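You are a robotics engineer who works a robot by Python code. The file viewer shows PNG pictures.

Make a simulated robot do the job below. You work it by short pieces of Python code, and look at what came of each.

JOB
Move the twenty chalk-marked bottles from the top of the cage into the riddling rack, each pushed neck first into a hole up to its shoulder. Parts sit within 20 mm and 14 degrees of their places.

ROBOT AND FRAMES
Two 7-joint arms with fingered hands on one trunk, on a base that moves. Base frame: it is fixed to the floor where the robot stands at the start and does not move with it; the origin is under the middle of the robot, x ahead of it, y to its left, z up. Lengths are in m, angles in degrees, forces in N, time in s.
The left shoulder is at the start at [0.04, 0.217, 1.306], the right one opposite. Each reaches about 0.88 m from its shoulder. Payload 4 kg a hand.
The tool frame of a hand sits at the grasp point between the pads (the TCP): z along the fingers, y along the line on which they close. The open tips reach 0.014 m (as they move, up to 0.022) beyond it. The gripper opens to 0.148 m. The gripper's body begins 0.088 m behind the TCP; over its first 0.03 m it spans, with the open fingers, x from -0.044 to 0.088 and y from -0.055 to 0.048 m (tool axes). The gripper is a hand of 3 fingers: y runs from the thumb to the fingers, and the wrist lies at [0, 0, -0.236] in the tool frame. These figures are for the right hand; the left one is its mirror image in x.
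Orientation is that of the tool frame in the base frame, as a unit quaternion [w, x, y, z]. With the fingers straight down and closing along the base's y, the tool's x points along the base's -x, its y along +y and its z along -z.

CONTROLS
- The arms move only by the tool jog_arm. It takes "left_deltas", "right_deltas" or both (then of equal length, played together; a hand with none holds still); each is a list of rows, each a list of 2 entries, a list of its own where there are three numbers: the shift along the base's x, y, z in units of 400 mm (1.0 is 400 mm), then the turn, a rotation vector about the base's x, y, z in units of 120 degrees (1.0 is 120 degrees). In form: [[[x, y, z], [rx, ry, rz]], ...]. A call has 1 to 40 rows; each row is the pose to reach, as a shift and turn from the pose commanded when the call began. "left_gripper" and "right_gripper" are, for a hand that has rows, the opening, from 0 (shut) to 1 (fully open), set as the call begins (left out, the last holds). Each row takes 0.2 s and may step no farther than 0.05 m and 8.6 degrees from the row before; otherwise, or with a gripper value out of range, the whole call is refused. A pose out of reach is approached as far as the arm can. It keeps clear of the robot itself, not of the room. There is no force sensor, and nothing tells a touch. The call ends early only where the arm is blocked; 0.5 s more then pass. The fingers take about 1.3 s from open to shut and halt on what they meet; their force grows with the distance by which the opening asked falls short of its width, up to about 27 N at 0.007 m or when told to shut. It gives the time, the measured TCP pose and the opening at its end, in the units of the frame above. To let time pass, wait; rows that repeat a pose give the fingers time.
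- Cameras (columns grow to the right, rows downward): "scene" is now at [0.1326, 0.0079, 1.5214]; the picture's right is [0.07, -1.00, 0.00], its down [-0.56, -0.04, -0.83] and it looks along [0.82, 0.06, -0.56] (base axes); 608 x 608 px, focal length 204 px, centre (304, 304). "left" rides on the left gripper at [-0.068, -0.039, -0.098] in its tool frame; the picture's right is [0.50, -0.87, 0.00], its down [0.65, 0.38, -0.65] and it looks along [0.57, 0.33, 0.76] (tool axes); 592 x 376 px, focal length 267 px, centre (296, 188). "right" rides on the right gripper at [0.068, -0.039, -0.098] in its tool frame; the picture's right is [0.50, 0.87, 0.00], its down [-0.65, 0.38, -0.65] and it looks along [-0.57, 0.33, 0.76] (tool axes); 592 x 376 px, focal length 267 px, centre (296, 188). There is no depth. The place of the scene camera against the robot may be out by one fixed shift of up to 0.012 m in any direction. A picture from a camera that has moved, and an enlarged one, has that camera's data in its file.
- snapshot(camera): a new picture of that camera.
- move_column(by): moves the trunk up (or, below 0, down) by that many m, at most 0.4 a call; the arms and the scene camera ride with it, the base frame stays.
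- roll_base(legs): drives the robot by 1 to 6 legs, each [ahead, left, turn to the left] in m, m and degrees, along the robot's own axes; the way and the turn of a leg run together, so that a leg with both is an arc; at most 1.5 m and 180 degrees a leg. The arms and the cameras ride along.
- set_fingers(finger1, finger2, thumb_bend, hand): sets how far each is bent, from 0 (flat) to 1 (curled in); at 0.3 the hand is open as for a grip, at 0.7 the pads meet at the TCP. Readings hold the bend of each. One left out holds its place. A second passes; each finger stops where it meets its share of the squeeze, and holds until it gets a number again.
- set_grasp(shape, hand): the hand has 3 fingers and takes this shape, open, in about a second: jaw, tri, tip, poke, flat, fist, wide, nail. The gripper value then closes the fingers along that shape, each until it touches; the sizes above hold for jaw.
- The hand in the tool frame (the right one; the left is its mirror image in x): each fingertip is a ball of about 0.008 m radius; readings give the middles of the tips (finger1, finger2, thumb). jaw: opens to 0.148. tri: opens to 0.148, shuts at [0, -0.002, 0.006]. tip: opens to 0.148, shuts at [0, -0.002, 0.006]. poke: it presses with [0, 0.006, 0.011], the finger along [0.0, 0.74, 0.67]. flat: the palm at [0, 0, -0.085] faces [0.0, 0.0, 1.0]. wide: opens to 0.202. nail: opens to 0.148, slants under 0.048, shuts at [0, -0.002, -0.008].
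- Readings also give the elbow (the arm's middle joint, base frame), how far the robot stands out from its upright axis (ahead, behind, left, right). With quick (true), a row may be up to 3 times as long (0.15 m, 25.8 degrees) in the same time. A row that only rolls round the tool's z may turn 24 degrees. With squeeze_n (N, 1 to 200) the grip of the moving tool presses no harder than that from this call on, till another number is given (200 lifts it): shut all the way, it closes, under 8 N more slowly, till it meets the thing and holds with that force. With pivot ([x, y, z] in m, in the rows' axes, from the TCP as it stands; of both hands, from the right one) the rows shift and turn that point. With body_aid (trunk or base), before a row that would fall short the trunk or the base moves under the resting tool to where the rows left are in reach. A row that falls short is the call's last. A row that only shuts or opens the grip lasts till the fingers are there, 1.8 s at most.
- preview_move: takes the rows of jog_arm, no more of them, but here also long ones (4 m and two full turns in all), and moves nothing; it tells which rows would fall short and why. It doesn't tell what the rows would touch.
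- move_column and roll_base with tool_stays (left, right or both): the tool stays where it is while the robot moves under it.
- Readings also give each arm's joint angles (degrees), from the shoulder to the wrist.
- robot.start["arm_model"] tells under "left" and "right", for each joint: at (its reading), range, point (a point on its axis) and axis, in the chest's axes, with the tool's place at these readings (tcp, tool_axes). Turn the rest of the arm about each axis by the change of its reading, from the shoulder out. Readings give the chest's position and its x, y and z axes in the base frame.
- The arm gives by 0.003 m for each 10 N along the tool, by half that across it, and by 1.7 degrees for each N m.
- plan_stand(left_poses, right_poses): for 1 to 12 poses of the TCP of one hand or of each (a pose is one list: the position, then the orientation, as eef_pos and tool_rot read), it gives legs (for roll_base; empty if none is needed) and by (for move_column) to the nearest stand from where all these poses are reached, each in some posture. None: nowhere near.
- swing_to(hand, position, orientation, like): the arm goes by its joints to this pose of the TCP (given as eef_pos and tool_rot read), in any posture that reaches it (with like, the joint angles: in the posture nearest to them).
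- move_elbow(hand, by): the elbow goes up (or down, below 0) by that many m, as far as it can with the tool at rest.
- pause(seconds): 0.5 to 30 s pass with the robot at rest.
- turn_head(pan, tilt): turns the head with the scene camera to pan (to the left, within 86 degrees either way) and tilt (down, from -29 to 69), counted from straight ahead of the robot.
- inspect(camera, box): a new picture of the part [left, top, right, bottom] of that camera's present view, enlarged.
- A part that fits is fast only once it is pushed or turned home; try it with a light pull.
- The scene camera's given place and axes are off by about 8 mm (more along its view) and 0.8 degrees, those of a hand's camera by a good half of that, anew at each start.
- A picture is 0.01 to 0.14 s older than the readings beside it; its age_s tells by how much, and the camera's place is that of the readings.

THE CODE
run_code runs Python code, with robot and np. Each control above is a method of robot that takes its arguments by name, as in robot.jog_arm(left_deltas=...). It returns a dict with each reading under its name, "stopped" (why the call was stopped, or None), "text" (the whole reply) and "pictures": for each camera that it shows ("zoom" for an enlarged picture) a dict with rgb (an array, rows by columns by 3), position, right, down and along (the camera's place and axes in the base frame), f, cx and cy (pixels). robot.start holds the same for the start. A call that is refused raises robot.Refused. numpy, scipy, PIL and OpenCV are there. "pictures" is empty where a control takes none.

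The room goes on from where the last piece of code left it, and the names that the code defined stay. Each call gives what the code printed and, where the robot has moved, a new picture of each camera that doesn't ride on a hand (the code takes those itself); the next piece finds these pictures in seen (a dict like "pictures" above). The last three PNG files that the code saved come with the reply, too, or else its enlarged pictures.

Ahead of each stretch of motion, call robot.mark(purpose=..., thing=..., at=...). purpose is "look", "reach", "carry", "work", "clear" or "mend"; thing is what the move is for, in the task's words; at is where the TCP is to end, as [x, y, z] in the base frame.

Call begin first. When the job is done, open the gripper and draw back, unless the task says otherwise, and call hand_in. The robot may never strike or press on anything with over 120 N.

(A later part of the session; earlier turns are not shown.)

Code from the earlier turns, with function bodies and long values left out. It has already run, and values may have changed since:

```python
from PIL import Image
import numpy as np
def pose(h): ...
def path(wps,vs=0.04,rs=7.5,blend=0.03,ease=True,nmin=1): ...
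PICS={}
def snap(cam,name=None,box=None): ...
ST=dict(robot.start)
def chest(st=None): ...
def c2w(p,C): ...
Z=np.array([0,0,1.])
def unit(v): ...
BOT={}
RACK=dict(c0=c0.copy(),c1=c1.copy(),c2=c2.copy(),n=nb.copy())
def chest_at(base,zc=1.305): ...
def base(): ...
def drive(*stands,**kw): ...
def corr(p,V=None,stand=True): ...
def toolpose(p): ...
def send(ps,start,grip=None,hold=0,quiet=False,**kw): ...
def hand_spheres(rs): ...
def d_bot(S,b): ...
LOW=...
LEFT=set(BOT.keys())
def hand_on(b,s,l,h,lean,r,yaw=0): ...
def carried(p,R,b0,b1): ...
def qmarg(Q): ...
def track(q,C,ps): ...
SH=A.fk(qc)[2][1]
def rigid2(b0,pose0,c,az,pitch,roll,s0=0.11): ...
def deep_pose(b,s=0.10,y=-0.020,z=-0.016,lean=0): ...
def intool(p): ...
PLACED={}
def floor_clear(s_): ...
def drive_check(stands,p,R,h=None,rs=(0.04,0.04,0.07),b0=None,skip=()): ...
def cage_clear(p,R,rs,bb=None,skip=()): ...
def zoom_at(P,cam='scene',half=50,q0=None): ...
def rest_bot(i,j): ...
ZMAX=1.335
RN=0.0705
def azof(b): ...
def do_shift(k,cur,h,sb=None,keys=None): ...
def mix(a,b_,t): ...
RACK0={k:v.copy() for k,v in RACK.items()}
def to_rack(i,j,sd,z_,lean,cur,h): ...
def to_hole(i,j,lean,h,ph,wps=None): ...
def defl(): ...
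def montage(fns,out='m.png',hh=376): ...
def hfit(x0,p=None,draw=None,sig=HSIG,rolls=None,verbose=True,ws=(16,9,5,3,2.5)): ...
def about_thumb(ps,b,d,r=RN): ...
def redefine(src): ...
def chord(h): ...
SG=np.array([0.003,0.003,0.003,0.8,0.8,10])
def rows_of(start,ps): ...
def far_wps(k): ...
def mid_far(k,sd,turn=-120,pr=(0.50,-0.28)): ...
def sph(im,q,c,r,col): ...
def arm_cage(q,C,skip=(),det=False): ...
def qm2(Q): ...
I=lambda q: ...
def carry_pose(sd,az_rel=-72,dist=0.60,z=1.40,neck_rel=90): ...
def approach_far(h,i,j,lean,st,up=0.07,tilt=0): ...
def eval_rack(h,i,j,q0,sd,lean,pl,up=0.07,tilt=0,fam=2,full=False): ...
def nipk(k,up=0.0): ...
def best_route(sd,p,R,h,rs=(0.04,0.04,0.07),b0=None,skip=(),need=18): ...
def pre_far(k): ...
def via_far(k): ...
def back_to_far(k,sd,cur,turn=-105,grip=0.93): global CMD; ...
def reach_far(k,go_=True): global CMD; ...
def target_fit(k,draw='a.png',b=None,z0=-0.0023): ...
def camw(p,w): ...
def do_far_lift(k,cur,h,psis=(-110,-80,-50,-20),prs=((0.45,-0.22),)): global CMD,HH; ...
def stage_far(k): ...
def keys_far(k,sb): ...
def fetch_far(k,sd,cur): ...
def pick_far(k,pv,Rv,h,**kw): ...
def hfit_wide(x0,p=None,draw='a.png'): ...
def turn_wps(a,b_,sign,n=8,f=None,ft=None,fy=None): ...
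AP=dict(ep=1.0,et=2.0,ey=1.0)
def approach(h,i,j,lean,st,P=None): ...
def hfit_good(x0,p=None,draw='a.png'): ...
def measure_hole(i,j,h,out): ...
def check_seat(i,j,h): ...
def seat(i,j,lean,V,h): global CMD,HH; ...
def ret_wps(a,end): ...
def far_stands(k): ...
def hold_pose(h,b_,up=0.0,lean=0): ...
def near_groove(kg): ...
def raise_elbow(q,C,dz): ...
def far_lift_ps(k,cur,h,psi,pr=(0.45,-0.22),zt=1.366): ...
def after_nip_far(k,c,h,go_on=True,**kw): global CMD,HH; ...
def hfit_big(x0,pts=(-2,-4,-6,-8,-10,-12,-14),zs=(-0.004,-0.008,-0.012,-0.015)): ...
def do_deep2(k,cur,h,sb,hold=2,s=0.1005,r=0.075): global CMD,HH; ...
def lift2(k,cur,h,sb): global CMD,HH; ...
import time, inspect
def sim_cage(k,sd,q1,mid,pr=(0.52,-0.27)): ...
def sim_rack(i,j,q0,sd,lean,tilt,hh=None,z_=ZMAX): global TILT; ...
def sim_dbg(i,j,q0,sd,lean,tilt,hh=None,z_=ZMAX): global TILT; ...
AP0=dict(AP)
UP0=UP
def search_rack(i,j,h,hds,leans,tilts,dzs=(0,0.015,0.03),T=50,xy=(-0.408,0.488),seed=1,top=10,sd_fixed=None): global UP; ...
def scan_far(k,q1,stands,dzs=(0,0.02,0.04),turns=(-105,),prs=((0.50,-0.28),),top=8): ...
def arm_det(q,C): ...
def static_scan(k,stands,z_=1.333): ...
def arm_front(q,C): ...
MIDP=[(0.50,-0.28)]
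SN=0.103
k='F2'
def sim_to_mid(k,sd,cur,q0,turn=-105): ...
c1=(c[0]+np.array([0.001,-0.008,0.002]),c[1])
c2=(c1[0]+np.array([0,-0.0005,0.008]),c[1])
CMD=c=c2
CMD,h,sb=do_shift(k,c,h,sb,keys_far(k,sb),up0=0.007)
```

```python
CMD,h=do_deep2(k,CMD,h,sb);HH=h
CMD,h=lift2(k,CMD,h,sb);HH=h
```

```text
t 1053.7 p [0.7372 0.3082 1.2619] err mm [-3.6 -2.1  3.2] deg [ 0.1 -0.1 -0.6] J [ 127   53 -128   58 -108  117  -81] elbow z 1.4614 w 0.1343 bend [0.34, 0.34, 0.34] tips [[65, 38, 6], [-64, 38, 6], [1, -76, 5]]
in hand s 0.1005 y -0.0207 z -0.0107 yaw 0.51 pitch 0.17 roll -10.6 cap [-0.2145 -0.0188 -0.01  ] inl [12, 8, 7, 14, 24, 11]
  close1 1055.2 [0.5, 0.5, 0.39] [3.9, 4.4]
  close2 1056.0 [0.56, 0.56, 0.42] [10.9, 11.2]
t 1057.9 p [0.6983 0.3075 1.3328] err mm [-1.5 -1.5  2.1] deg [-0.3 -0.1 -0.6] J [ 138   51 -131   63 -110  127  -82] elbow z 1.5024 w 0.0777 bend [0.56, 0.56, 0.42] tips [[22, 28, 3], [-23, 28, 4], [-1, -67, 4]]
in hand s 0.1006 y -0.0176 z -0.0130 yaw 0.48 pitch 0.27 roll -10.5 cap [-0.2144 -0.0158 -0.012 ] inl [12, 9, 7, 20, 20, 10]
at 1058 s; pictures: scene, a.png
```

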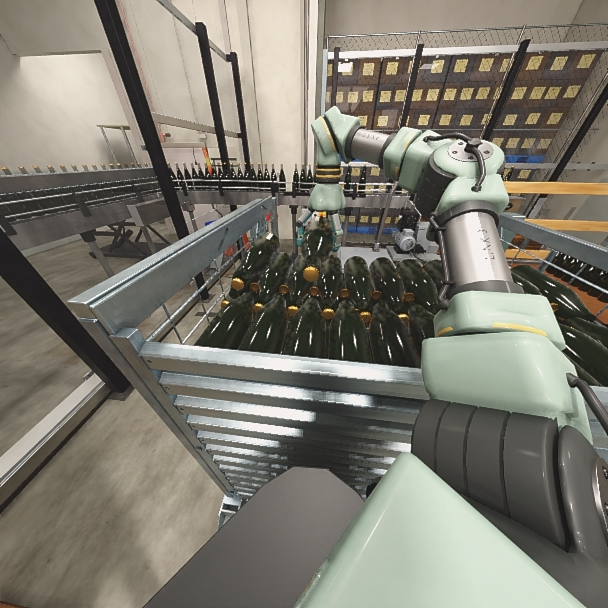

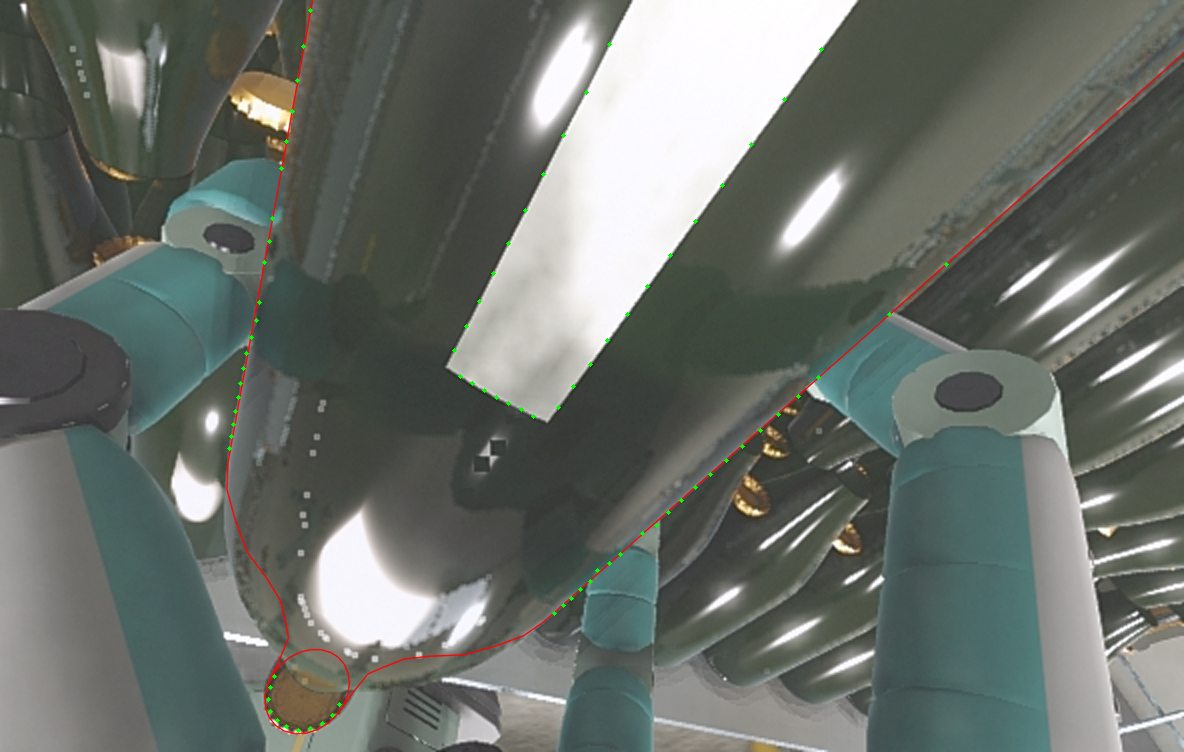

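```python
print(base())
CMD,h=do_far_lift(k,CMD,h,psis=(-95,-75,-55),prs=((0.45,-0.38),(0.43,-0.41),(0.46,-0.35)))
RACK.update({k_:v.copy() for k_,v in RACK0.items()})
for t in PLACED: PLACED[t]=rest_bot(*t)
o=search_rack(0,1,h,(140,170),(-22,2),(1.5,2.5),dzs=(0,),xy=(-0.408,0.486),T=40)
```

```text
[-0.001   0.2408 50.1   ]
  psi -95 (0.45, -0.38) rows 15 e 0.0002 m 16 {'front': 222, 'side': 191, 'low': 50, 'top': 98, 'b_top': 63, 'b_side': 40, 'b_rail': 148} self 0.074 arm 34 True
t 1062.1 p [0.5746 0.339  1.3698] err mm [-4.6 -3.3  3.8] deg [-0.1 -0.1 -0.3] J [ 136   54 -108   88 -122  144   30] elbow z 1.4937 w 0.077 bend [0.57, 0.57, 0.42] tips [[22, 28, 4], [-22, 28, 3], [-1, -67, 4]]
in hand s 0.1006 y -0.0176 z -0.0128 yaw 0.48 pitch 0.06 roll -10.4 cap [-0.2144 -0.0158 -0.0126] inl [12, 10, 7, 21, 18, 9]
334
(26, 6, 0.0, 146, -20, 2.5, {'ep': 0.43, 'et': 1.94, 'ey': 1.56}, 0.034, [81, 62, -78, 55, -101, 112, 104], 74, 14)
(25, 6, 0.0, 152, -9, 1.5, {'ep': 0.42, 'et': 2.08, 'ey': 1.4}, 0.016, [87, 66, -90, 54, -106, 120, 100], 71, 18)
(25, 6, 0.0, 151, -13, 1.5, {'ep': 0.42, 'et': 2.11, 'ey': 1.94}, 0.011, [86, 67, -88, 56, -102, 116, 102], 73, 18)
(25, 6, 0.0, 153, -15, 2.5, {'ep': 0.64, 'et': 2.49, 'ey': 1.94}, 0.004, [86, 72, -89, 59, -98, 112, 104], 71, 18)
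(24, 4, 0.0, 152, -4, 2.5, {'ep': 0.77, 'et': 2.46, 'ey': 1.81}, 0.008, [89, 63, -92, 51, -111, 125, 96], 69, 18)
(24, 6, 0.0, 156, -19, 1.5, {'ep': 0.4, 'et': 2.15, 'ey': 1.88}, 0.004, [90, 79, -96, 63, -90, 105, 107], 71, 15)
(24, 6, 0.0, 149, -21, 2.5, {'ep': 0.48, 'et': 1.68, 'ey': 1.03}, 0.014, [81, 68, -80, 59, -96, 109, 106], 69, 13)
(24, 4, 0.0, 144, -21, 1.5, {'ep': 0.56, 'et': 1.75, 'ey': 1.25}, 0.01, [80, 59, -76, 53, -102, 113, 103], 71, 13)
(24, 6, 0.0, 145, -21, 2.5, {'ep': 0.63, 'et': 1.69, 'ey': 1.72}, 0.034, [80, 61, -77, 54, -101, 112, 104], 67, 13)
(23, 6, 0.0, 148, -11, 2.5, {'ep': 0.75, 'et': 2.39, 'ey': 1.77}, 0.038, [85, 61, -84, 51, -109, 121, 98], 68, 18)
at 1062 s; pictures: scene, a.png
```

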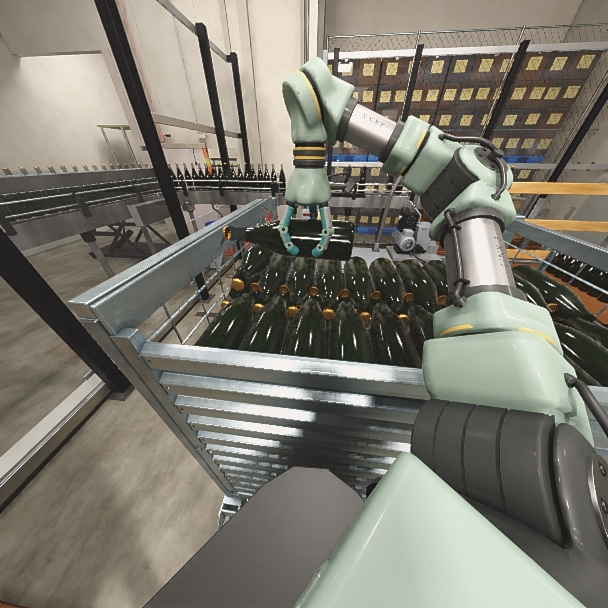

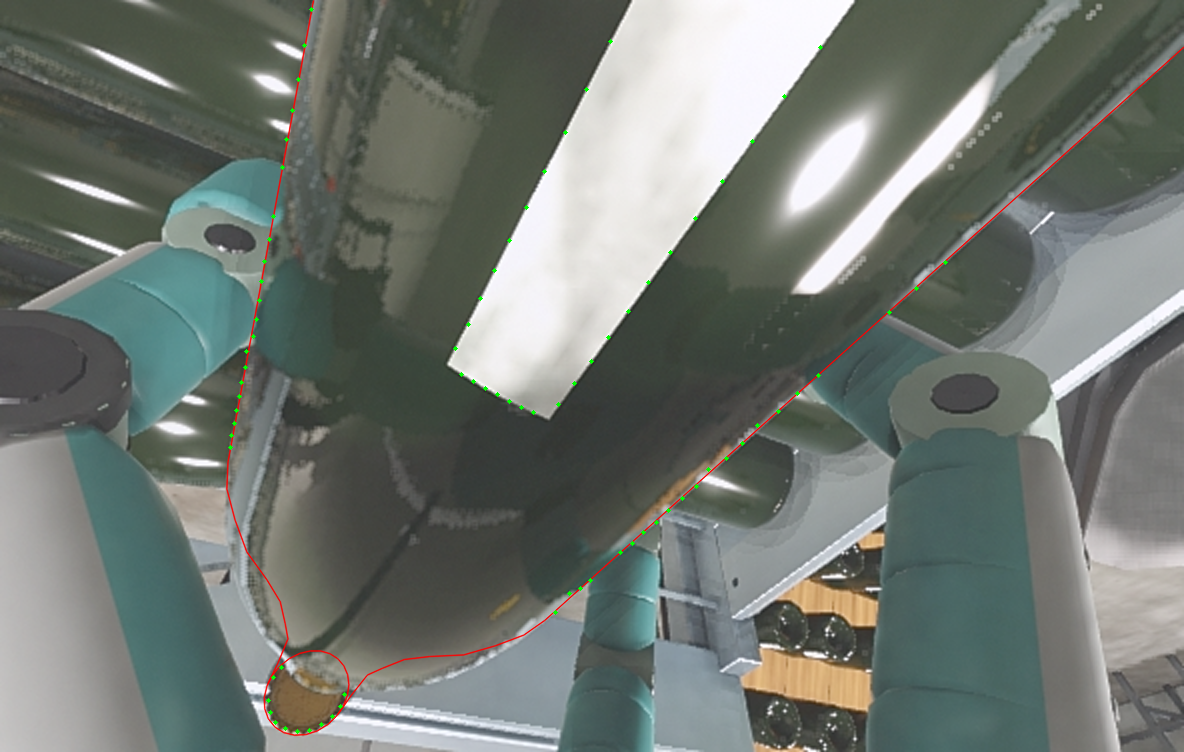

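```python
redefine(inspect.getsource(to_rack).replace("best_route(sd,*cur,h)","best_route(sd,*cur,h,need=30)"))
i,j,lean=0,1,-9;TILT=1.5;UP=0.016;AP.update(ep=0.45,et=2.1,ey=1.4)
h,ph=to_rack(i,j,(-0.408,0.486,152),ZMAX,lean,CMD,h)
V,h,inl=to_hole(i,j,lean,h,ph)
```

```text
route [[-0.4, 0.24, 50.1], [-0.41, 0.49, 152.0]] {'floor': 24, 'front': 75, 'side': 56, 'low': 50, 'top': 136, 'b_top': 74, 'b_side': 33, 'b_rail': 58}
drive [[-0.256, 0.306, 0.0], [0.277, -0.045, 101.9]] -> [ -0.4033   0.4872 152.    ] err [0.0047 0.0012 0.    ] dt 7.0
in hand s 0.1001 y -0.0179 z -0.0122 yaw 0.58 pitch -0.04 roll -10.0 cap [-0.2149 -0.0157 -0.0124] inl [10, 10, 7, 16, 17, 12]
  rack refit: holes 2 rms 0.11 moved mm [ 3.1 -2.4 -2. ] rot [-0.05 -0.01 -0.11]
  rows 17 e 0.0001 margin 21.0 {'board': 174, 'hbody': 263, 'bbody': 214, 'barm': 67, 'bboard': 21, 'placed': 29}
t 1073.0 p [-0.5735  1.0736  1.1679] err mm [-1.3  0.8 -0.9] deg [0.3 0.2 0.2] J [  91   75  -83   83 -103  122  124] elbow z 1.34 w 0.076 bend [0.58, 0.57, 0.43] tips [[19, 28, 3], [-23, 28, 4], [-1, -67, 4]]
in hand s 0.0988 y -0.0179 z -0.0123 yaw -1.00 pitch 1.36 roll -10.6 cap [-0.2161 -0.0217 -0.0072] inl [13, 11, 7, 18, 16, 10]
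  NO HOLES SEEN
scene fit shift mm [-2.   0.7  0.6] along view 0.5 rot [-0.01 -0.03 -0.02] inl [8, 10, 20]
  cap off [-0.6  2.2 22.2  1.1  0.3] by readings [ 1.3  1.4 22.5]
at 1073 s; pictures: scene, a.png, b.png
```

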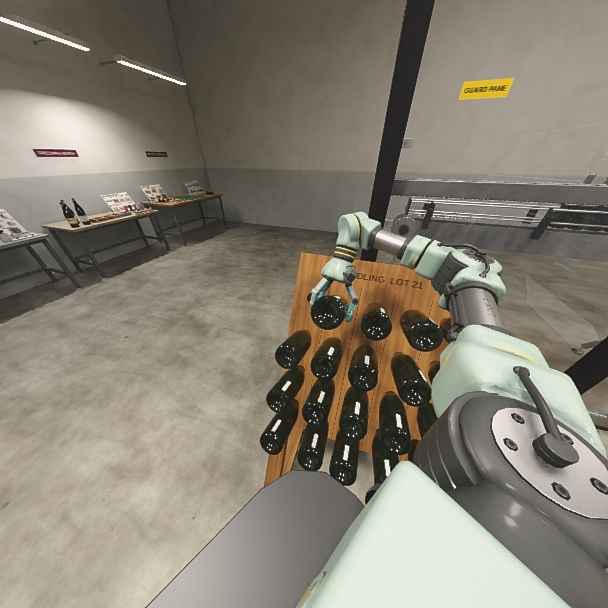

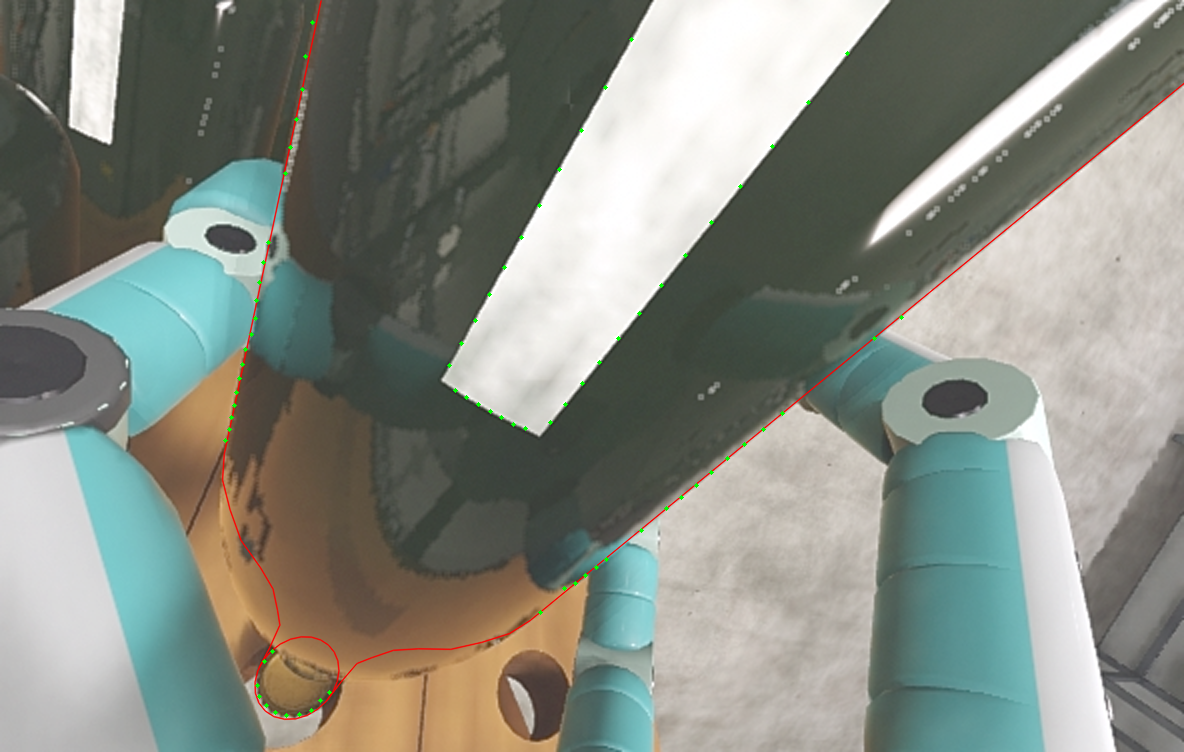

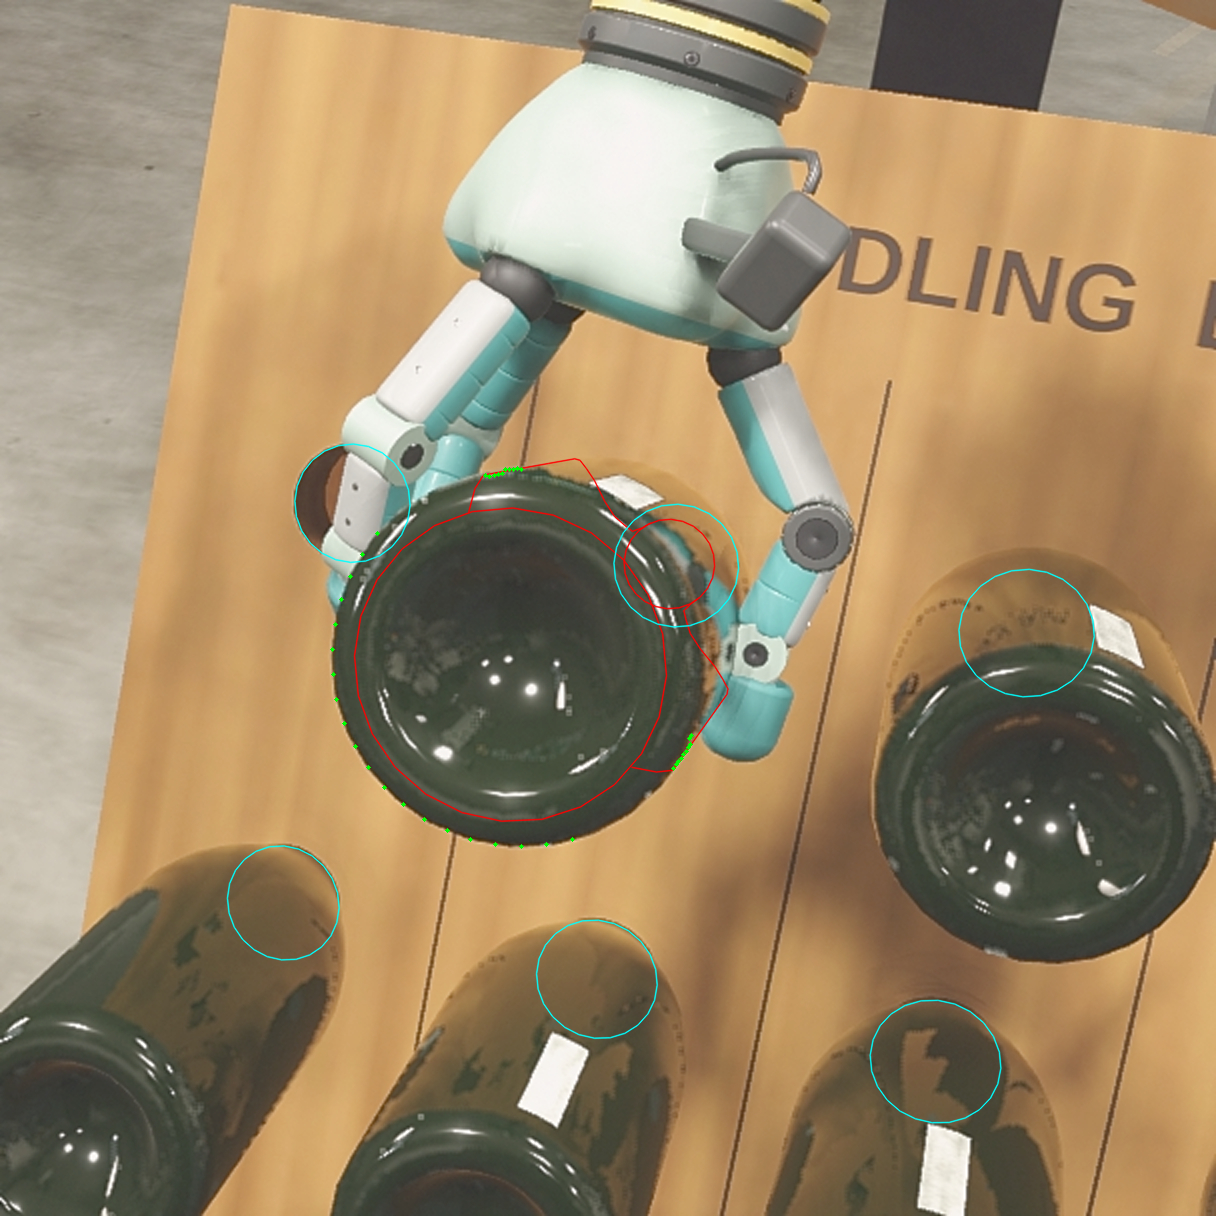

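```python
TILT=0.5
CMD,h=seat(i,j,lean,V,h)
montage(['a.png','b.png'])
TILT=0;UP=UP0;AP.update(AP0)
print([ (kk,BOT[kk]['base'].round(4).tolist(),BOT[kk]['ax'].round(4).tolist()) for kk in('N9','N10','F1','F2')])
print([l['base'].round(3).tolist() for l in LOW if l['base'][1]>0.35])
```

```text
t 1075.8 p [-0.5708  1.1653  1.1048] err mm [ 1.  -1.4  5.8] deg [-0.8 -0.3 -0.8] J [  86   67  -88   55 -107  120  101] elbow z 1.3233 w 0.0757 bend [0.58, 0.58, 0.43] tips [[19, 28, 3], [-21, 27, 4], [-1, -67, 4]]
in hand s 0.0993 y -0.0182 z -0.0128 yaw -0.68 pitch -0.12 roll -10.5 cap [-0.2157 -0.0208 -0.0132] inl [13, 11, 7, 15, 16, 1]
scene fit shift mm [-0.3  0.3 -0.4] along view 0.5 rot [-0.02  0.02  0.01] inl [10, 10, 4, 4, 7, 9, 20]
  seated: cap off [  2.   10.9 -87.9   0.8   5.3]
[('N9', [0.3619, -0.2965, 1.2722], [0.9996, 0.0289, 0.0]), ('N10', [0.3638, -0.3915, 1.2722], [0.9996, 0.0267, 0.0]), ('F1', [0.854, 0.5237, 1.2722], [-0.9996, -0.029, -0.0]), ('F2', [0.8577, 0.4284, 1.2722], [-0.9995, -0.0308, -0.0])]
[[0.34, 0.511, 1.199], [0.342, 0.416, 1.199], [0.858, 0.574, 1.199], [0.86, 0.479, 1.199], [0.863, 0.384, 1.199]]
at 1078 s; pictures: scene, m.png
```

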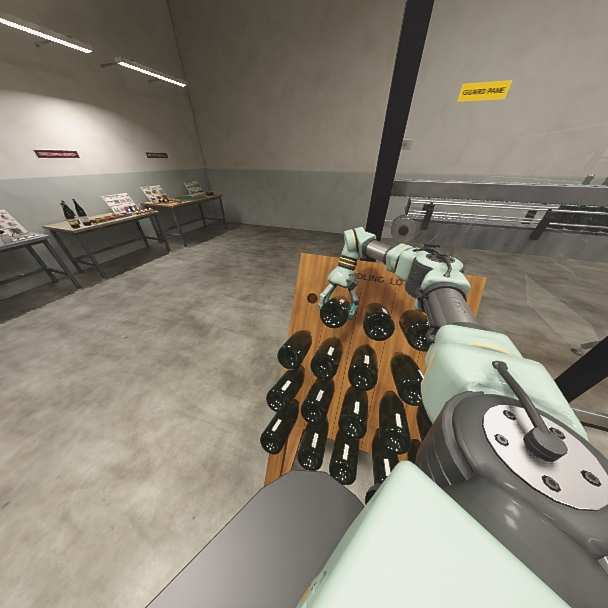

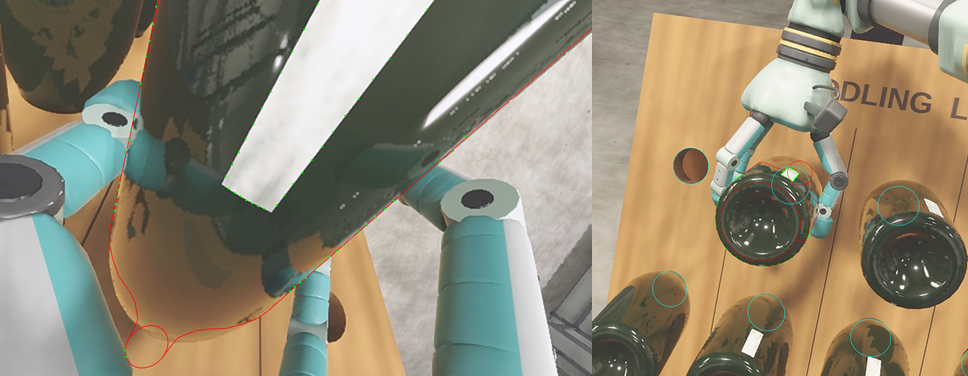

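```python
k='F1';q=np.radians(ST['right_joint angles']);MIDP[0]=(0.43,-0.37)
q1,mid=sim_to_mid(k,(-0.01,0.238,61),CMD,q,-85);print(I(q1),mid[0],LEFT)
o1=scan_far(k,q1,[(x,0.24,hd_) for x in(-0.025,-0.015,-0.005,0.005,0.015) for hd_ in(56,59,62,65,68)],dzs=(0,0.02,0.035),turns=(-85,),prs=(None,),top=12)
pk=far_wps(k);C=chest_at((-0.005,0.24,62),1.331);print([round(float(np.linalg.norm(p-R[:,2]*0.236-c2w(SH,C))),3) for p,R in pk]);print([cage_clear(p,R,[0.072]*3,skip=('F1',))['side'] for p,R in pk])
```

```text
[131, 58, -103, 95, -122, 143, 38] [0.5221 0.4347 1.345 ] {'F1'}
F1 (22.2, (-0.015, 0.24, 65), 0, -85, 16, 4, (11, 'front'), 0.629, [117, 62, -108, 48, -102, 104, -73])
F1 (21.7, (-0.025, 0.24, 68), 0, -85, 13, 3, (14, 'front'), 0.631, [120, 65, -111, 46, -103, 105, -76])
F1 (20.8, (-0.005, 0.24, 62), 0, -85, 17, 4, (8, 'front'), 0.627, [114, 58, -105, 49, -102, 103, -71])
F1 (20.2, (0.015, 0.24, 56), 0.02, -85, 18, 4, (7, 'front'), 0.626, [114, 50, -111, 50, -93, 97, -67])
F1 (19.8, (0.005, 0.24, 59), 0.02, -85, 15, 3, (8, 'front'), 0.626, [116, 54, -113, 50, -93, 98, -69])
F1 (19.6, (-0.005, 0.24, 65), 0, -85, 18, 3, (6, 'front'), 0.62, [118, 63, -108, 53, -103, 103, -70])
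F1 (19.6, (0.005, 0.24, 59), 0, -85, 17, 4, (6, 'front'), 0.626, [112, 55, -103, 50, -101, 102, -69])
F1 (19.4, (-0.015, 0.24, 68), 0, -85, 14, 3, (9, 'front'), 0.623, [121, 67, -111, 51, -104, 104, -72])
F1 (18.6, (0.015, 0.24, 59), 0.02, -85, 16, 3, (5, 'front'), 0.618, [117, 55, -112, 54, -94, 97, -65])
F1 (18.4, (0.005, 0.24, 62), 0, -85, 21, 3, (4, 'front'), 0.619, [115, 60, -105, 54, -102, 102, -68])
F1 (18.4, (0.015, 0.24, 56), 0, -85, 18, 4, (4, 'front'), 0.626, [110, 51, -101, 50, -101, 101, -67])
F1 (18.0, (-0.005, 0.24, 62), 0.02, -85, 12, 3, (10, 'front'), 0.627, [118, 57, -115, 49, -94, 99, -71])
[0.628, 0.622, 0.614, 0.611, 0.614, 0.613, 0.607, 0.601, 0.591, 0.585, 0.599, 0.587]
[25, 25, 20, 19, 19, 28, 65, 101, 112, 112, 109, 109]
at 1078 s; pictures: none, as the robot has not moved
```

```python
MIDP[0]=(0.41,-0.39);sd=(-0.023,0.239,66)
back_to_far(k,sd,CMD,turn=-82)
z=zoom_at(np.array([0.74,0.55,1.30]),half=50);Image.fromarray(z['rgb']).resize((1216,1216),Image.LANCZOS).save('a.png');PICS['wall1']=z
try: reach_far(k,go_=False)
except AssertionError as ex: print('check failed')
```

```text
rows 21 e 0.0001 margin 20.0 {'board': 43, 'hbody': 231, 'placed': 14} [[-0.34, 0.28, 66.0], [-0.02, 0.24, 66.0]] {'floor': 16, 'front': 54, 'side': 37, 'low': 50, 'top': 55}
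t 1084.5 p [-0.5818  1.0267  1.3435] err mm [0.3 2.8 1.4] deg [ 0.  -0.3 -0.4] J [ 136   62 -106   97 -124  146   35] elbow z 1.4658 w 0.1372 bend [0.33, 0.33, 0.33] tips [[67, 38, 5], [-67, 39, 5], [0, -77, 6]]
drive [[-0.242, 0.01, -86.0], [0.095, -0.305, 0.0]] -> [-0.0309  0.2294 65.    ] err [-0.0079 -0.0096 -1.    ] dt 6.5
right t 1091.0 p [0.5036 0.4358 1.3415] q [0.003, 0.758, -0.652, 0.001] w 0.1372 bend [0.33, 0.33, 0.33] J [135.5, 61.9, -106.1, 97.1, -123.8, 145.5, 35.4] elbow [0.5283, 0.1782, 1.4699] base [-0.0309, 0.2294, 65.0] chest z 1.332
  rest (0, 1) depth 90.6 yaw -0.6 sag 6.8 roll -19 [10, 10, 4, 4, 8, 6, 20]
rows 12 e 0.0001 margin [33. 67. 17. -2. 39. 20. 76.] reach 0.643 (20, 'front') {'front': 130, 'side': 20, 'low': 50, 'top': 32} | every row is in reach | expect [123, 44, -119, 20, -108, 125, -96]
at 1091 s; pictures: scene, b.png, a.png
```

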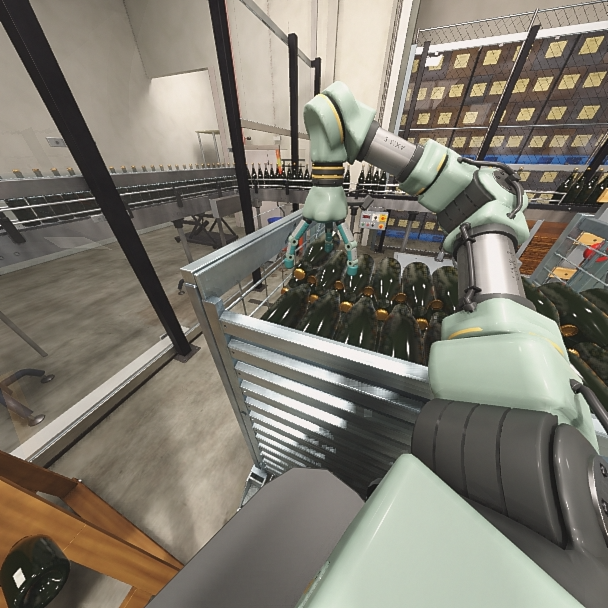

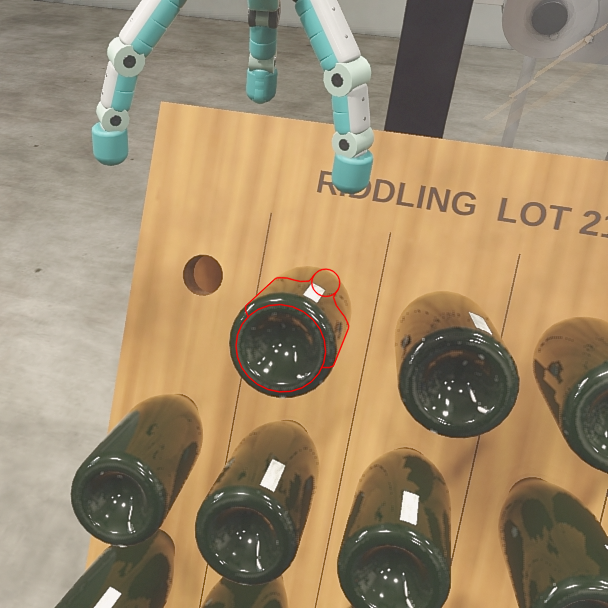

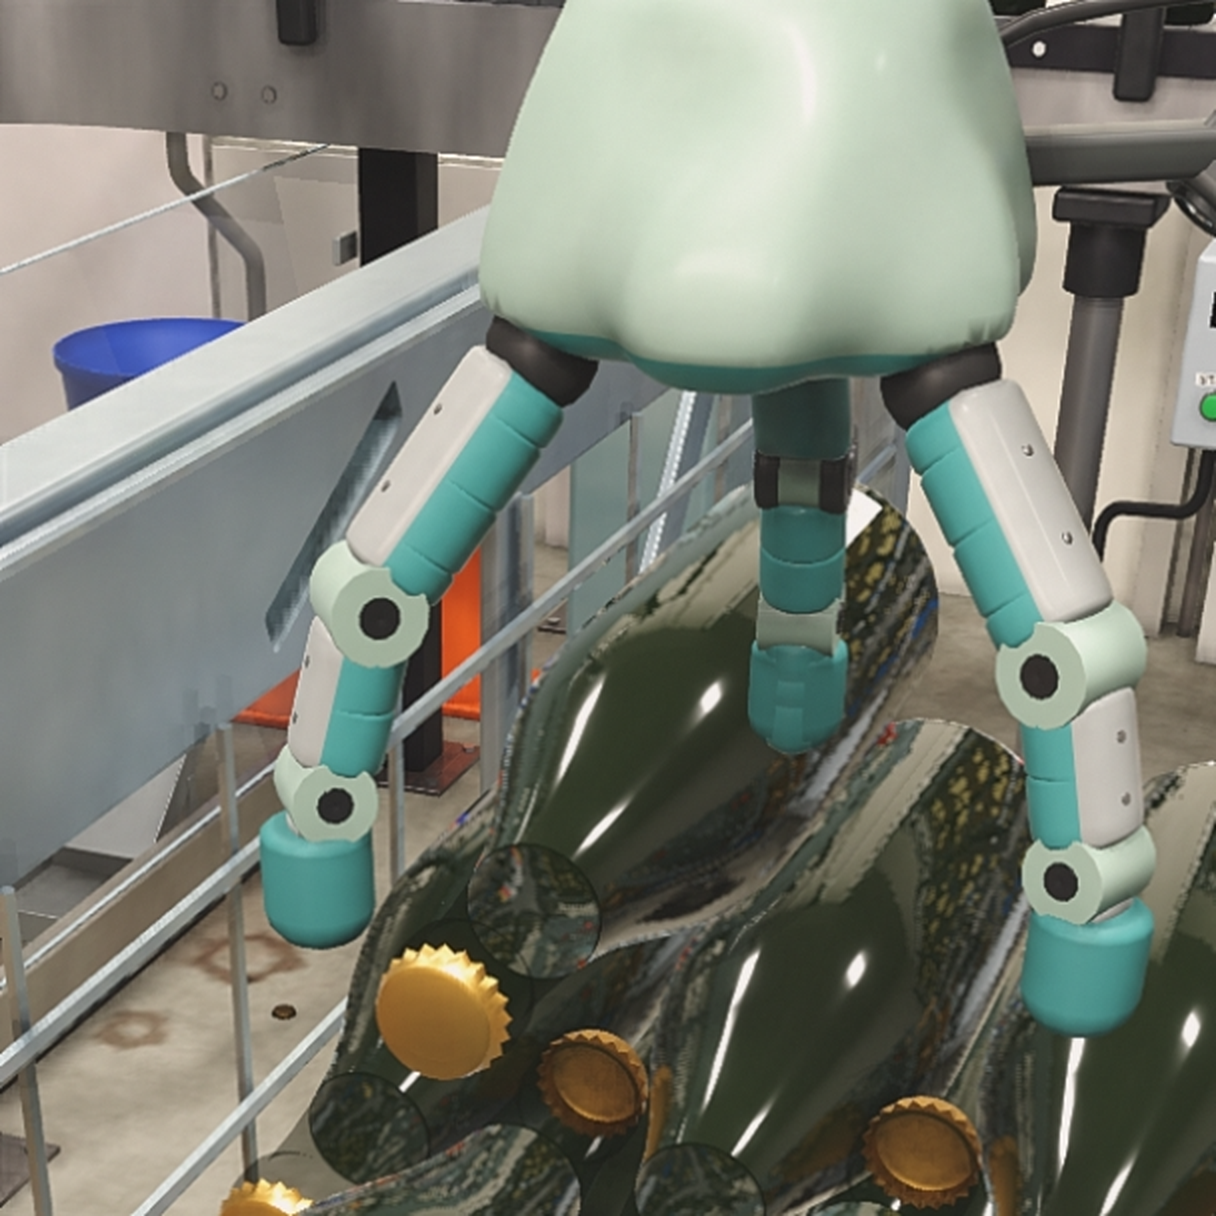

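```python
b=BOT['F1'];L1=16
def f1_wps(L=16,zh=-0.0012):
    n_=deep_pose(b,s=0.1025,y=-0.0205,z=zh,lean=L)
    pre=hand_on(b,SN+0.024,-0.036,0.082,22,RN);via=hand_on(b,SN+0.004,-0.049,0.046,20,RN);low=(n_[0]+Z*0.012,n_[1])
    return [pre,via,low,n_]
def keys_f1(sb,L=16):
    a=b['ax'];c0=b['base']+a*0.1;c1=sb['base']+sb['ax']*0.1;d=c1-c0;d[2]=0;un=L-8
    return [(c0+Z*0.016+a*0.005,0.5,0),(c0+d*0.12+Z*0.03+a*0.011,1,0),(c0+d*0.5+Z*0.034+a*0.009,1,-0.4*un),(c0+d*0.88+Z*0.03+a*0.003,1,-0.9*un),(c1+Z*0.016+a*0.001,0.5,-un),(c1-Z*0.001,0,-un)]
sb=stage_far('F1');w=f1_wps();d_=deep_pose(sb,s=0.1005,y=-0.0195,z=-0.0135)
allp=w+[rigid2(b,w[-1],c_,azof(b),pt,ro,0.1)[0] for c_,pt,ro in keys_f1(sb)]+[d_,(d_[0]+Z*0.07+b['ax']*0.04,d_[1])]
st=pose('right');q=np.radians(ST['right_joint angles'])
for sd in(tuple(base()),(-0.022,0.241,66),(-0.018,0.242,66),(-0.022,0.243,68)):
    C=chest_at(sd,1.331);s0=carried(*st,base(),np.array(sd));ps=path([s0]+turn_wps(s0,allp[0],1,f=lambda t:t),vs=0.05,rs=10,blend=0,ease=False);n1=len(ps)
    Q,e=track(q,C,ps+allp)
    print(np.round(sd,3),'floor %.0f'%(1000*floor_clear(np.array(sd))),'e %.4f'%e,qmarg(Q).min(0).round(),'\n  reach',[round(float(np.linalg.norm(p-R[:,2]*0.236-c2w(SH,C))),3) for p,R in allp],'\n  rail',[round(arm_front(q_,C)) for q_ in Q[n1:]])
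print([cage_clear(p,R,[0.072]*3,skip=('F1',)) for p,R in w]);print([int(1000*d_bot(np.c_[p+hand_spheres([0.072]*3)[:,:3]@R.T,hand_spheres([0.072]*3)[:,3]],b).min()) for p,R in w])
```

```text
[-0.031  0.229 65.   ] floor 35 e 0.0300 [ 33.  61.  10. -20.  37.  10.  40.] 
  reach [0.627, 0.642, 0.649, 0.646, 0.647, 0.641, 0.631, 0.623, 0.615, 0.609, 0.619, 0.607] 
  rail [25, 23, 21, 20, 23, 24, 25, 25, 23, 20, 19, 31]
[-0.022  0.241 66.   ] floor 23 e 0.0001 [28. 77. 14. 11. 38. 21. 87.] 
  reach [0.613, 0.627, 0.634, 0.631, 0.633, 0.627, 0.617, 0.61, 0.601, 0.595, 0.605, 0.593] 
  rail [20, 18, 18, 16, 18, 20, 20, 21, 18, 16, 18, 27]
[-0.018  0.242 66.   ] floor 22 e 0.0001 [27. 78. 14. 14. 38. 21. 88.] 
  reach [0.609, 0.623, 0.63, 0.627, 0.629, 0.623, 0.613, 0.606, 0.597, 0.591, 0.601, 0.59] 
  rail [18, 16, 16, 14, 17, 18, 18, 19, 17, 14, 17, 25]
[-0.022  0.243 68.   ] floor 21 e 0.0001 [24. 76. 12. 15. 38. 21. 86.] 
  reach [0.609, 0.623, 0.629, 0.626, 0.628, 0.622, 0.613, 0.606, 0.597, 0.591, 0.601, 0.589] 
  rail [18, 16, 17, 15, 17, 18, 19, 19, 17, 14, 17, 25]
[{'front': 321, 'side': 30, 'low': 57, 'top': 1000}, {'front': 340, 'side': 17, 'low': 23, 'top': 1000}, {'front': 344, 'side': 16, 'low': 11, 'top': 1000}, {'front': 344, 'side': 16, 'low': 0, 'top': 1000}]
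[19, -1, 0, -3]
at 1091 s; pictures: none, as the robot has not moved
```

```python
def f1_wps(L=16,zh=-0.001):
    n_=deep_pose(b,s=0.1025,y=-0.020,z=zh,lean=L)
    pre=hand_on(b,SN+0.022,-0.038,0.082,22,RN);via=hand_on(b,SN+0.004,-0.050,0.046,20,RN);low=(n_[0]+Z*0.012,n_[1])
    return [pre,via,low,n_]
sd=(-0.021,0.241,66);print(drive_check([sd],*pose('right'),None,[0.076]*3))
robot.mark(purpose='reach',thing='last chalk-marked bottle on the cage',at=f1_wps()[-1][0].tolist())
res=drive(sd);assert not res['stopped']
w=f1_wps();allp=w+[rigid2(b,w[-1],c_,azof(b),pt,ro,0.1)[0] for c_,pt,ro in keys_f1(sb)]+[d_,(d_[0]+Z*0.07+b['ax']*0.04,d_[1])]
st=pose('right');C=chest();tgt=(w[0][0]+Z*0.002,w[0][1]);ps=path([st]+turn_wps(st,tgt,1,f=lambda t:t),vs=0.04,rs=8.2,blend=0.02)
Q,e=track(np.radians(ST['right_joint angles']),C,ps+allp[1:]);cl={}
for p_,R_ in ps:
    for kk,v in cage_clear(p_,R_,[0.077]*3).items(): cl[kk]=min(cl.get(kk,999),v)
rail=min(arm_front(q_,C) for q_ in Q);dm=max(np.linalg.norm(p-R[:,2]*0.236-c2w(SH,C)) for p,R in allp);pr=robot.preview_move(right_deltas=rows_of(st,ps+allp[1:]))['text'].split('\n')[0]
print(len(ps),e,qmarg(Q).min(0).round(),cl,'rail %.0f reach %.3f'%(rail,dm),pr)
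assert e<0.002 and min(cl.values())>12 and rail>11 and dm<0.639 and pr.startswith('every')
res=send(ps,st);CMD=tgt;assert not res['stopped']
pv,Rv,h=target_fit('F1')
```

```text
{'floor': 23, 'front': 126, 'side': 65, 'low': 50, 'top': 53}
drive [[0.015, -0.004, 1.0]] -> [-0.0154  0.2409 66.1   ] err [ 0.0056 -0.0001  0.1   ] dt 1.6
12 8.60958230291771e-05 [28. 78. 15. 14. 38. 20. 88.] {'front': 134, 'side': 24, 'low': 50, 'top': 20} rail 18 reach 0.631 every row is in reach
t 1096.0 p [0.7306 0.4894 1.3274] err mm [ 0.7 -1.1  0.2] deg [0.1 0.2 0.2] J [ 128   62 -112   48 -108  115  -76] elbow z 1.4501 w 0.1372 bend [0.33, 0.33, 0.33] tips [[67, 38, 5], [-67, 39, 5], [0, -77, 6]]
in hand s 0.1252 y -0.0034 z 0.0608 yaw -0.09 pitch 0.16 roll 2.4 cap [-0.1898 -0.0037  0.0613] inl [7, 5, 6, 15, 25, 7]
  hand seen - given mm [-0.9  4.4 -0.8] used [-1.1  4.5 -1.4] deg [-0.    0.03 -0.11]
at 1096 s; pictures: scene, a.png
```

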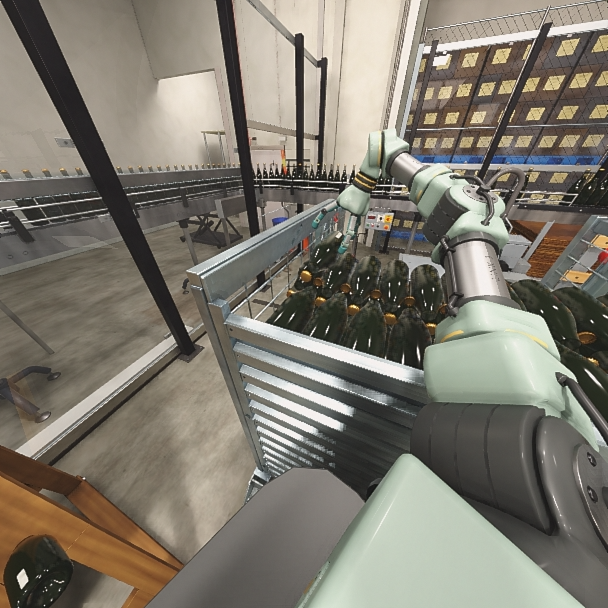

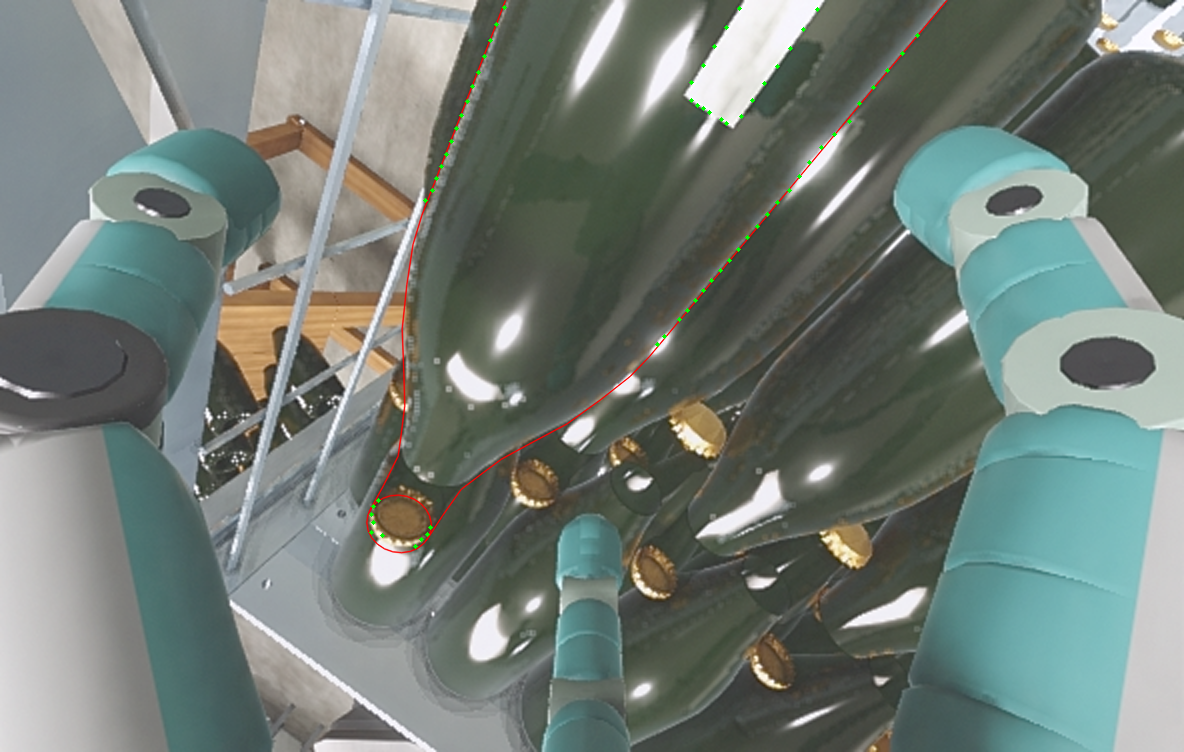

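```python
ph=snap('right');qi=intool(ph);tp,tR=toolpose(ph)
def plane(q,u1,u2,T=None):
    d=[np.array(q['along'])+np.array(q['right'])*(u[0]/2-q['cx'])/q['f']+np.array(q['down'])*(u[1]/2-q['cy'])/q['f'] for u in(u1,u2)];n=unit(np.cross(*d));o=np.array(q['position'])
    if T is not None: n=T[1]@n;o=T[0]+T[1]@o
    return n,o
qs=corr(PICS['wall1'])
for name,uh,us in(('wire',((378,0),(235,570)),((0,1070),(750,425))),('rail lower edge',((268,0),(192,500)),((0,890),(660,395)))):
    n1,o1=plane(qi,*uh,T=(pv,Rv));n2,o2=plane(qs,*us)
    P=np.linalg.solve(np.array([n1,n2,[1,0,0]]),[n1@o1,n2@o2,0.75]);print(name,P.round(3),'dir',unit(np.cross(n1,n2)).round(3))
w=f1_wps();print('thumb tip',[(p+R@np.array([0,-0.077,0.006])).round(3).tolist() for p,R in w])
```

```text
wire [0.75  0.614 1.26 ] dir [-0.998 -0.062  0.03 ]
rail lower edge [0.75  0.614 1.3  ] dir [-1.    -0.026 -0.001]
thumb tip [[0.728, 0.564, 1.349], [0.745, 0.576, 1.312], [0.75, 0.577, 1.293], [0.75, 0.577, 1.281]]
at 1096 s; pictures: none, as the robot has not moved
```

```python
n_=w[-1];ps=path([(pv,Rv),w[1],w[2]],vs=0.022,rs=6,blend=0.008)+[mix(w[2],n_,0.7),n_]
Q,e=track(np.radians(ST['right_joint angles']),chest(),ps);rail=min(arm_front(q_,chest()) for q_ in Q);print(e,qmarg(Q).min().round(),rail);assert e<0.002 and rail>11
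robot.mark(purpose='reach',thing='last chalk-marked bottle on the cage',at=n_[0].tolist())
res=send(ps,(pv,Rv));CMD=n_;assert not res['stopped']
h0,p=hfit([0.1025,-0.020,0.0,0,0,h['x'][5]+5],sig=np.array([0.003,0.003,0.003,0.8,0.8,10]),rolls=h['x'][5]+np.arange(-12,18,1.),draw='a.png');HH=h0
assert abs(h0['x'][1]+0.020)<0.004 and h0['x'][2]<0.005 and sum(h0['inl'])>50,'nip pose off'
dz=float(np.clip(-0.0005-h0['x'][2],-0.003,0.002));n2=(n_[0]+Z*dz*(abs(dz)>0.001)+b['ax']*float(np.clip(0.1022-h0['x'][0],-0.003,0.003)),n_[1])
res=send([n2]*4,n_,grip=0.35,quiet=True);CMD=n2;print('close1',ST['clock'],ST['right_bend'],defl())
c=n2
if min(defl())<2: c=about_thumb(n2,b,1.2)
if sum(defl())<=19: res=send([c]*3,n2,grip=0.28,quiet=True)
CMD=c;print('close2',ST['clock'],ST['right_bend'],defl(),ST['right_fingertips'])
h,p=hfit(h0['x'],draw='a.png',sig=SG);HH=h;print('chord mm %.1f'%(chord(h)*1000))
```

```text
3.4280506527103366e-05 13.0 17.93266128861963
t 1098.2 p [0.7523 0.4966 1.2678] err mm [ 0.2 -5.2  2.1] deg [-0.2  0.  -0.4] J [ 119   58 -113   40 -107  112  -80] elbow z 1.4308 w 0.1372 bend [0.33, 0.33, 0.33] tips [[67, 38, 5], [-67, 39, 5], [0, -77, 6]]
in hand s 0.1023 y -0.0200 z 0.0014 yaw 0.29 pitch 0.13 roll 8.7 cap [-0.2127 -0.0189  0.0018] inl [13, 11, 7, 19, 25, 9]
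close1 1099.8 [0.43, 0.5, 0.36] [-0.0, 3.4]
close2 1101.0 [0.54, 0.57, 0.4] [8.0, 11.0] [[0.0287, 0.0258, 0.0051], [-0.023, 0.026, 0.0044], [0.0001, -0.0713, 0.005]]
in hand s 0.1043 y -0.0209 z -0.0001 yaw -0.09 pitch 0.09 roll 8.6 cap [-0.2107 -0.0213  0.0002] inl [13, 11, 7, 11, 24, 11]
chord mm -5.0
at 1101 s; pictures: scene, a.png
```

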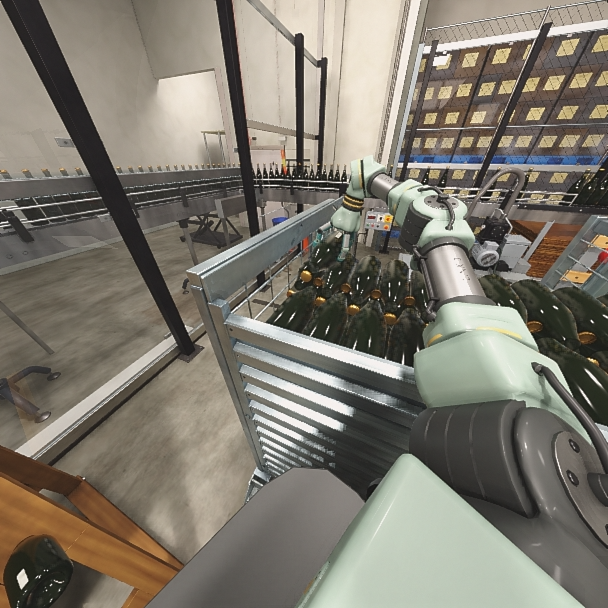

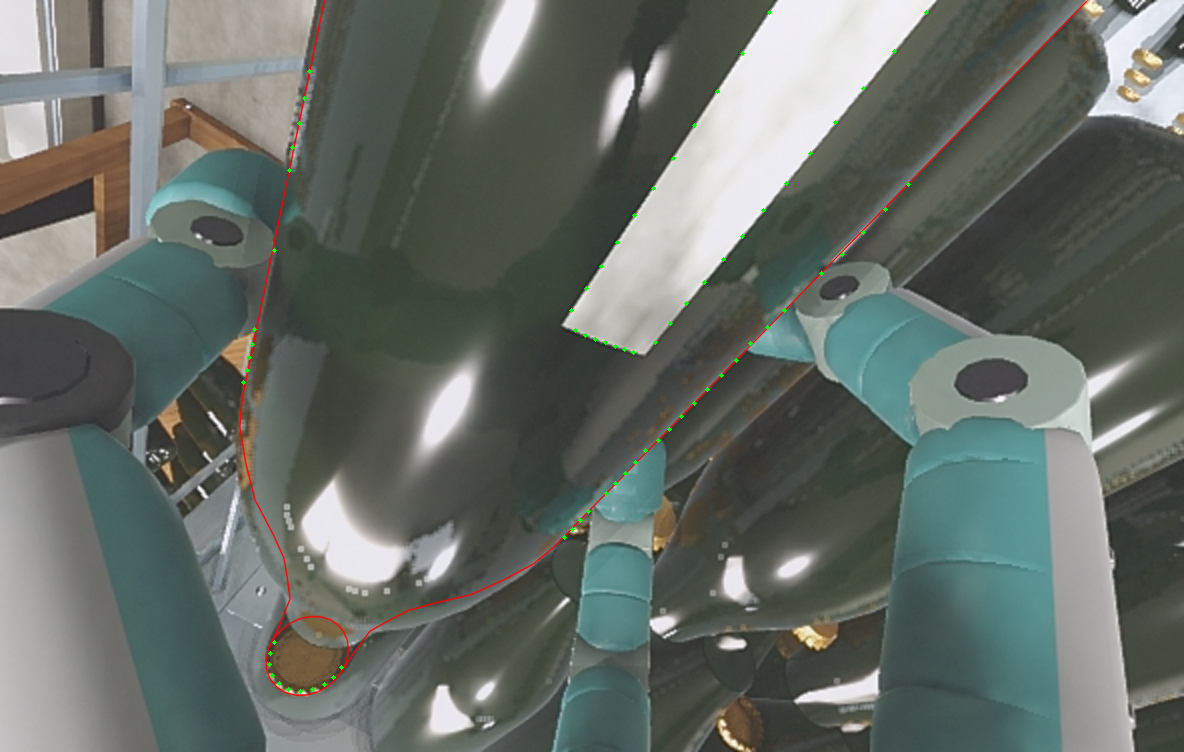

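```python
k='F1';CMD,h,sb=do_shift(k,c,h,sb,keys_f1(sb,15));HH=h
assert ST['right_gripper_width']>0.068 and sum(h['inl'])>45 and h['x'][2]<0.012,'slipped in shift'
Q,e=track(np.radians(ST['right_joint angles']),chest(),[d_]);print('rail',arm_front(Q[-1],chest()));assert arm_front(Q[-1],chest())>10
CMD,h=do_deep2(k,CMD,h,sb);HH=h
CMD,h=lift2(k,CMD,h,sb);HH=h
```

```text
rows 10 {'front': 342, 'side': 33, 'low': 35, 'top': 999, 'b_top': 999, 'b_side': 50, 'b_rail': 187} margin 13.0
t 1103.8 p [0.7345 0.4171 1.3007] err mm [ 2.3 -3.7  1.7] deg [-0.3  0.5 -0.2] J [ 135   64 -124   52 -118  126  -84] elbow z 1.4479 w 0.0775 bend [0.57, 0.59, 0.41] tips [[23, 25, 4], [-18, 26, 2], [0, -70, 5]]
in hand s 0.1045 y -0.0197 z 0.0002 yaw -0.02 pitch 0.60 roll 12.8 cap [-0.2105 -0.0198  0.0024] inl [1, 0, 0, 15, 14, 1]
Traceback (most recent call last):
  File "code314", line 1, in <module>
    k='F1';CMD,h,sb=do_shift(k,c,h,sb,keys_f1(sb,15));HH=h
                    ~~~~~~~~^^^^^^^^^^^^^^^^^^^^^^^^^
AssertionError: slipped on the way
at 1104 s; pictures: scene, a.png
```

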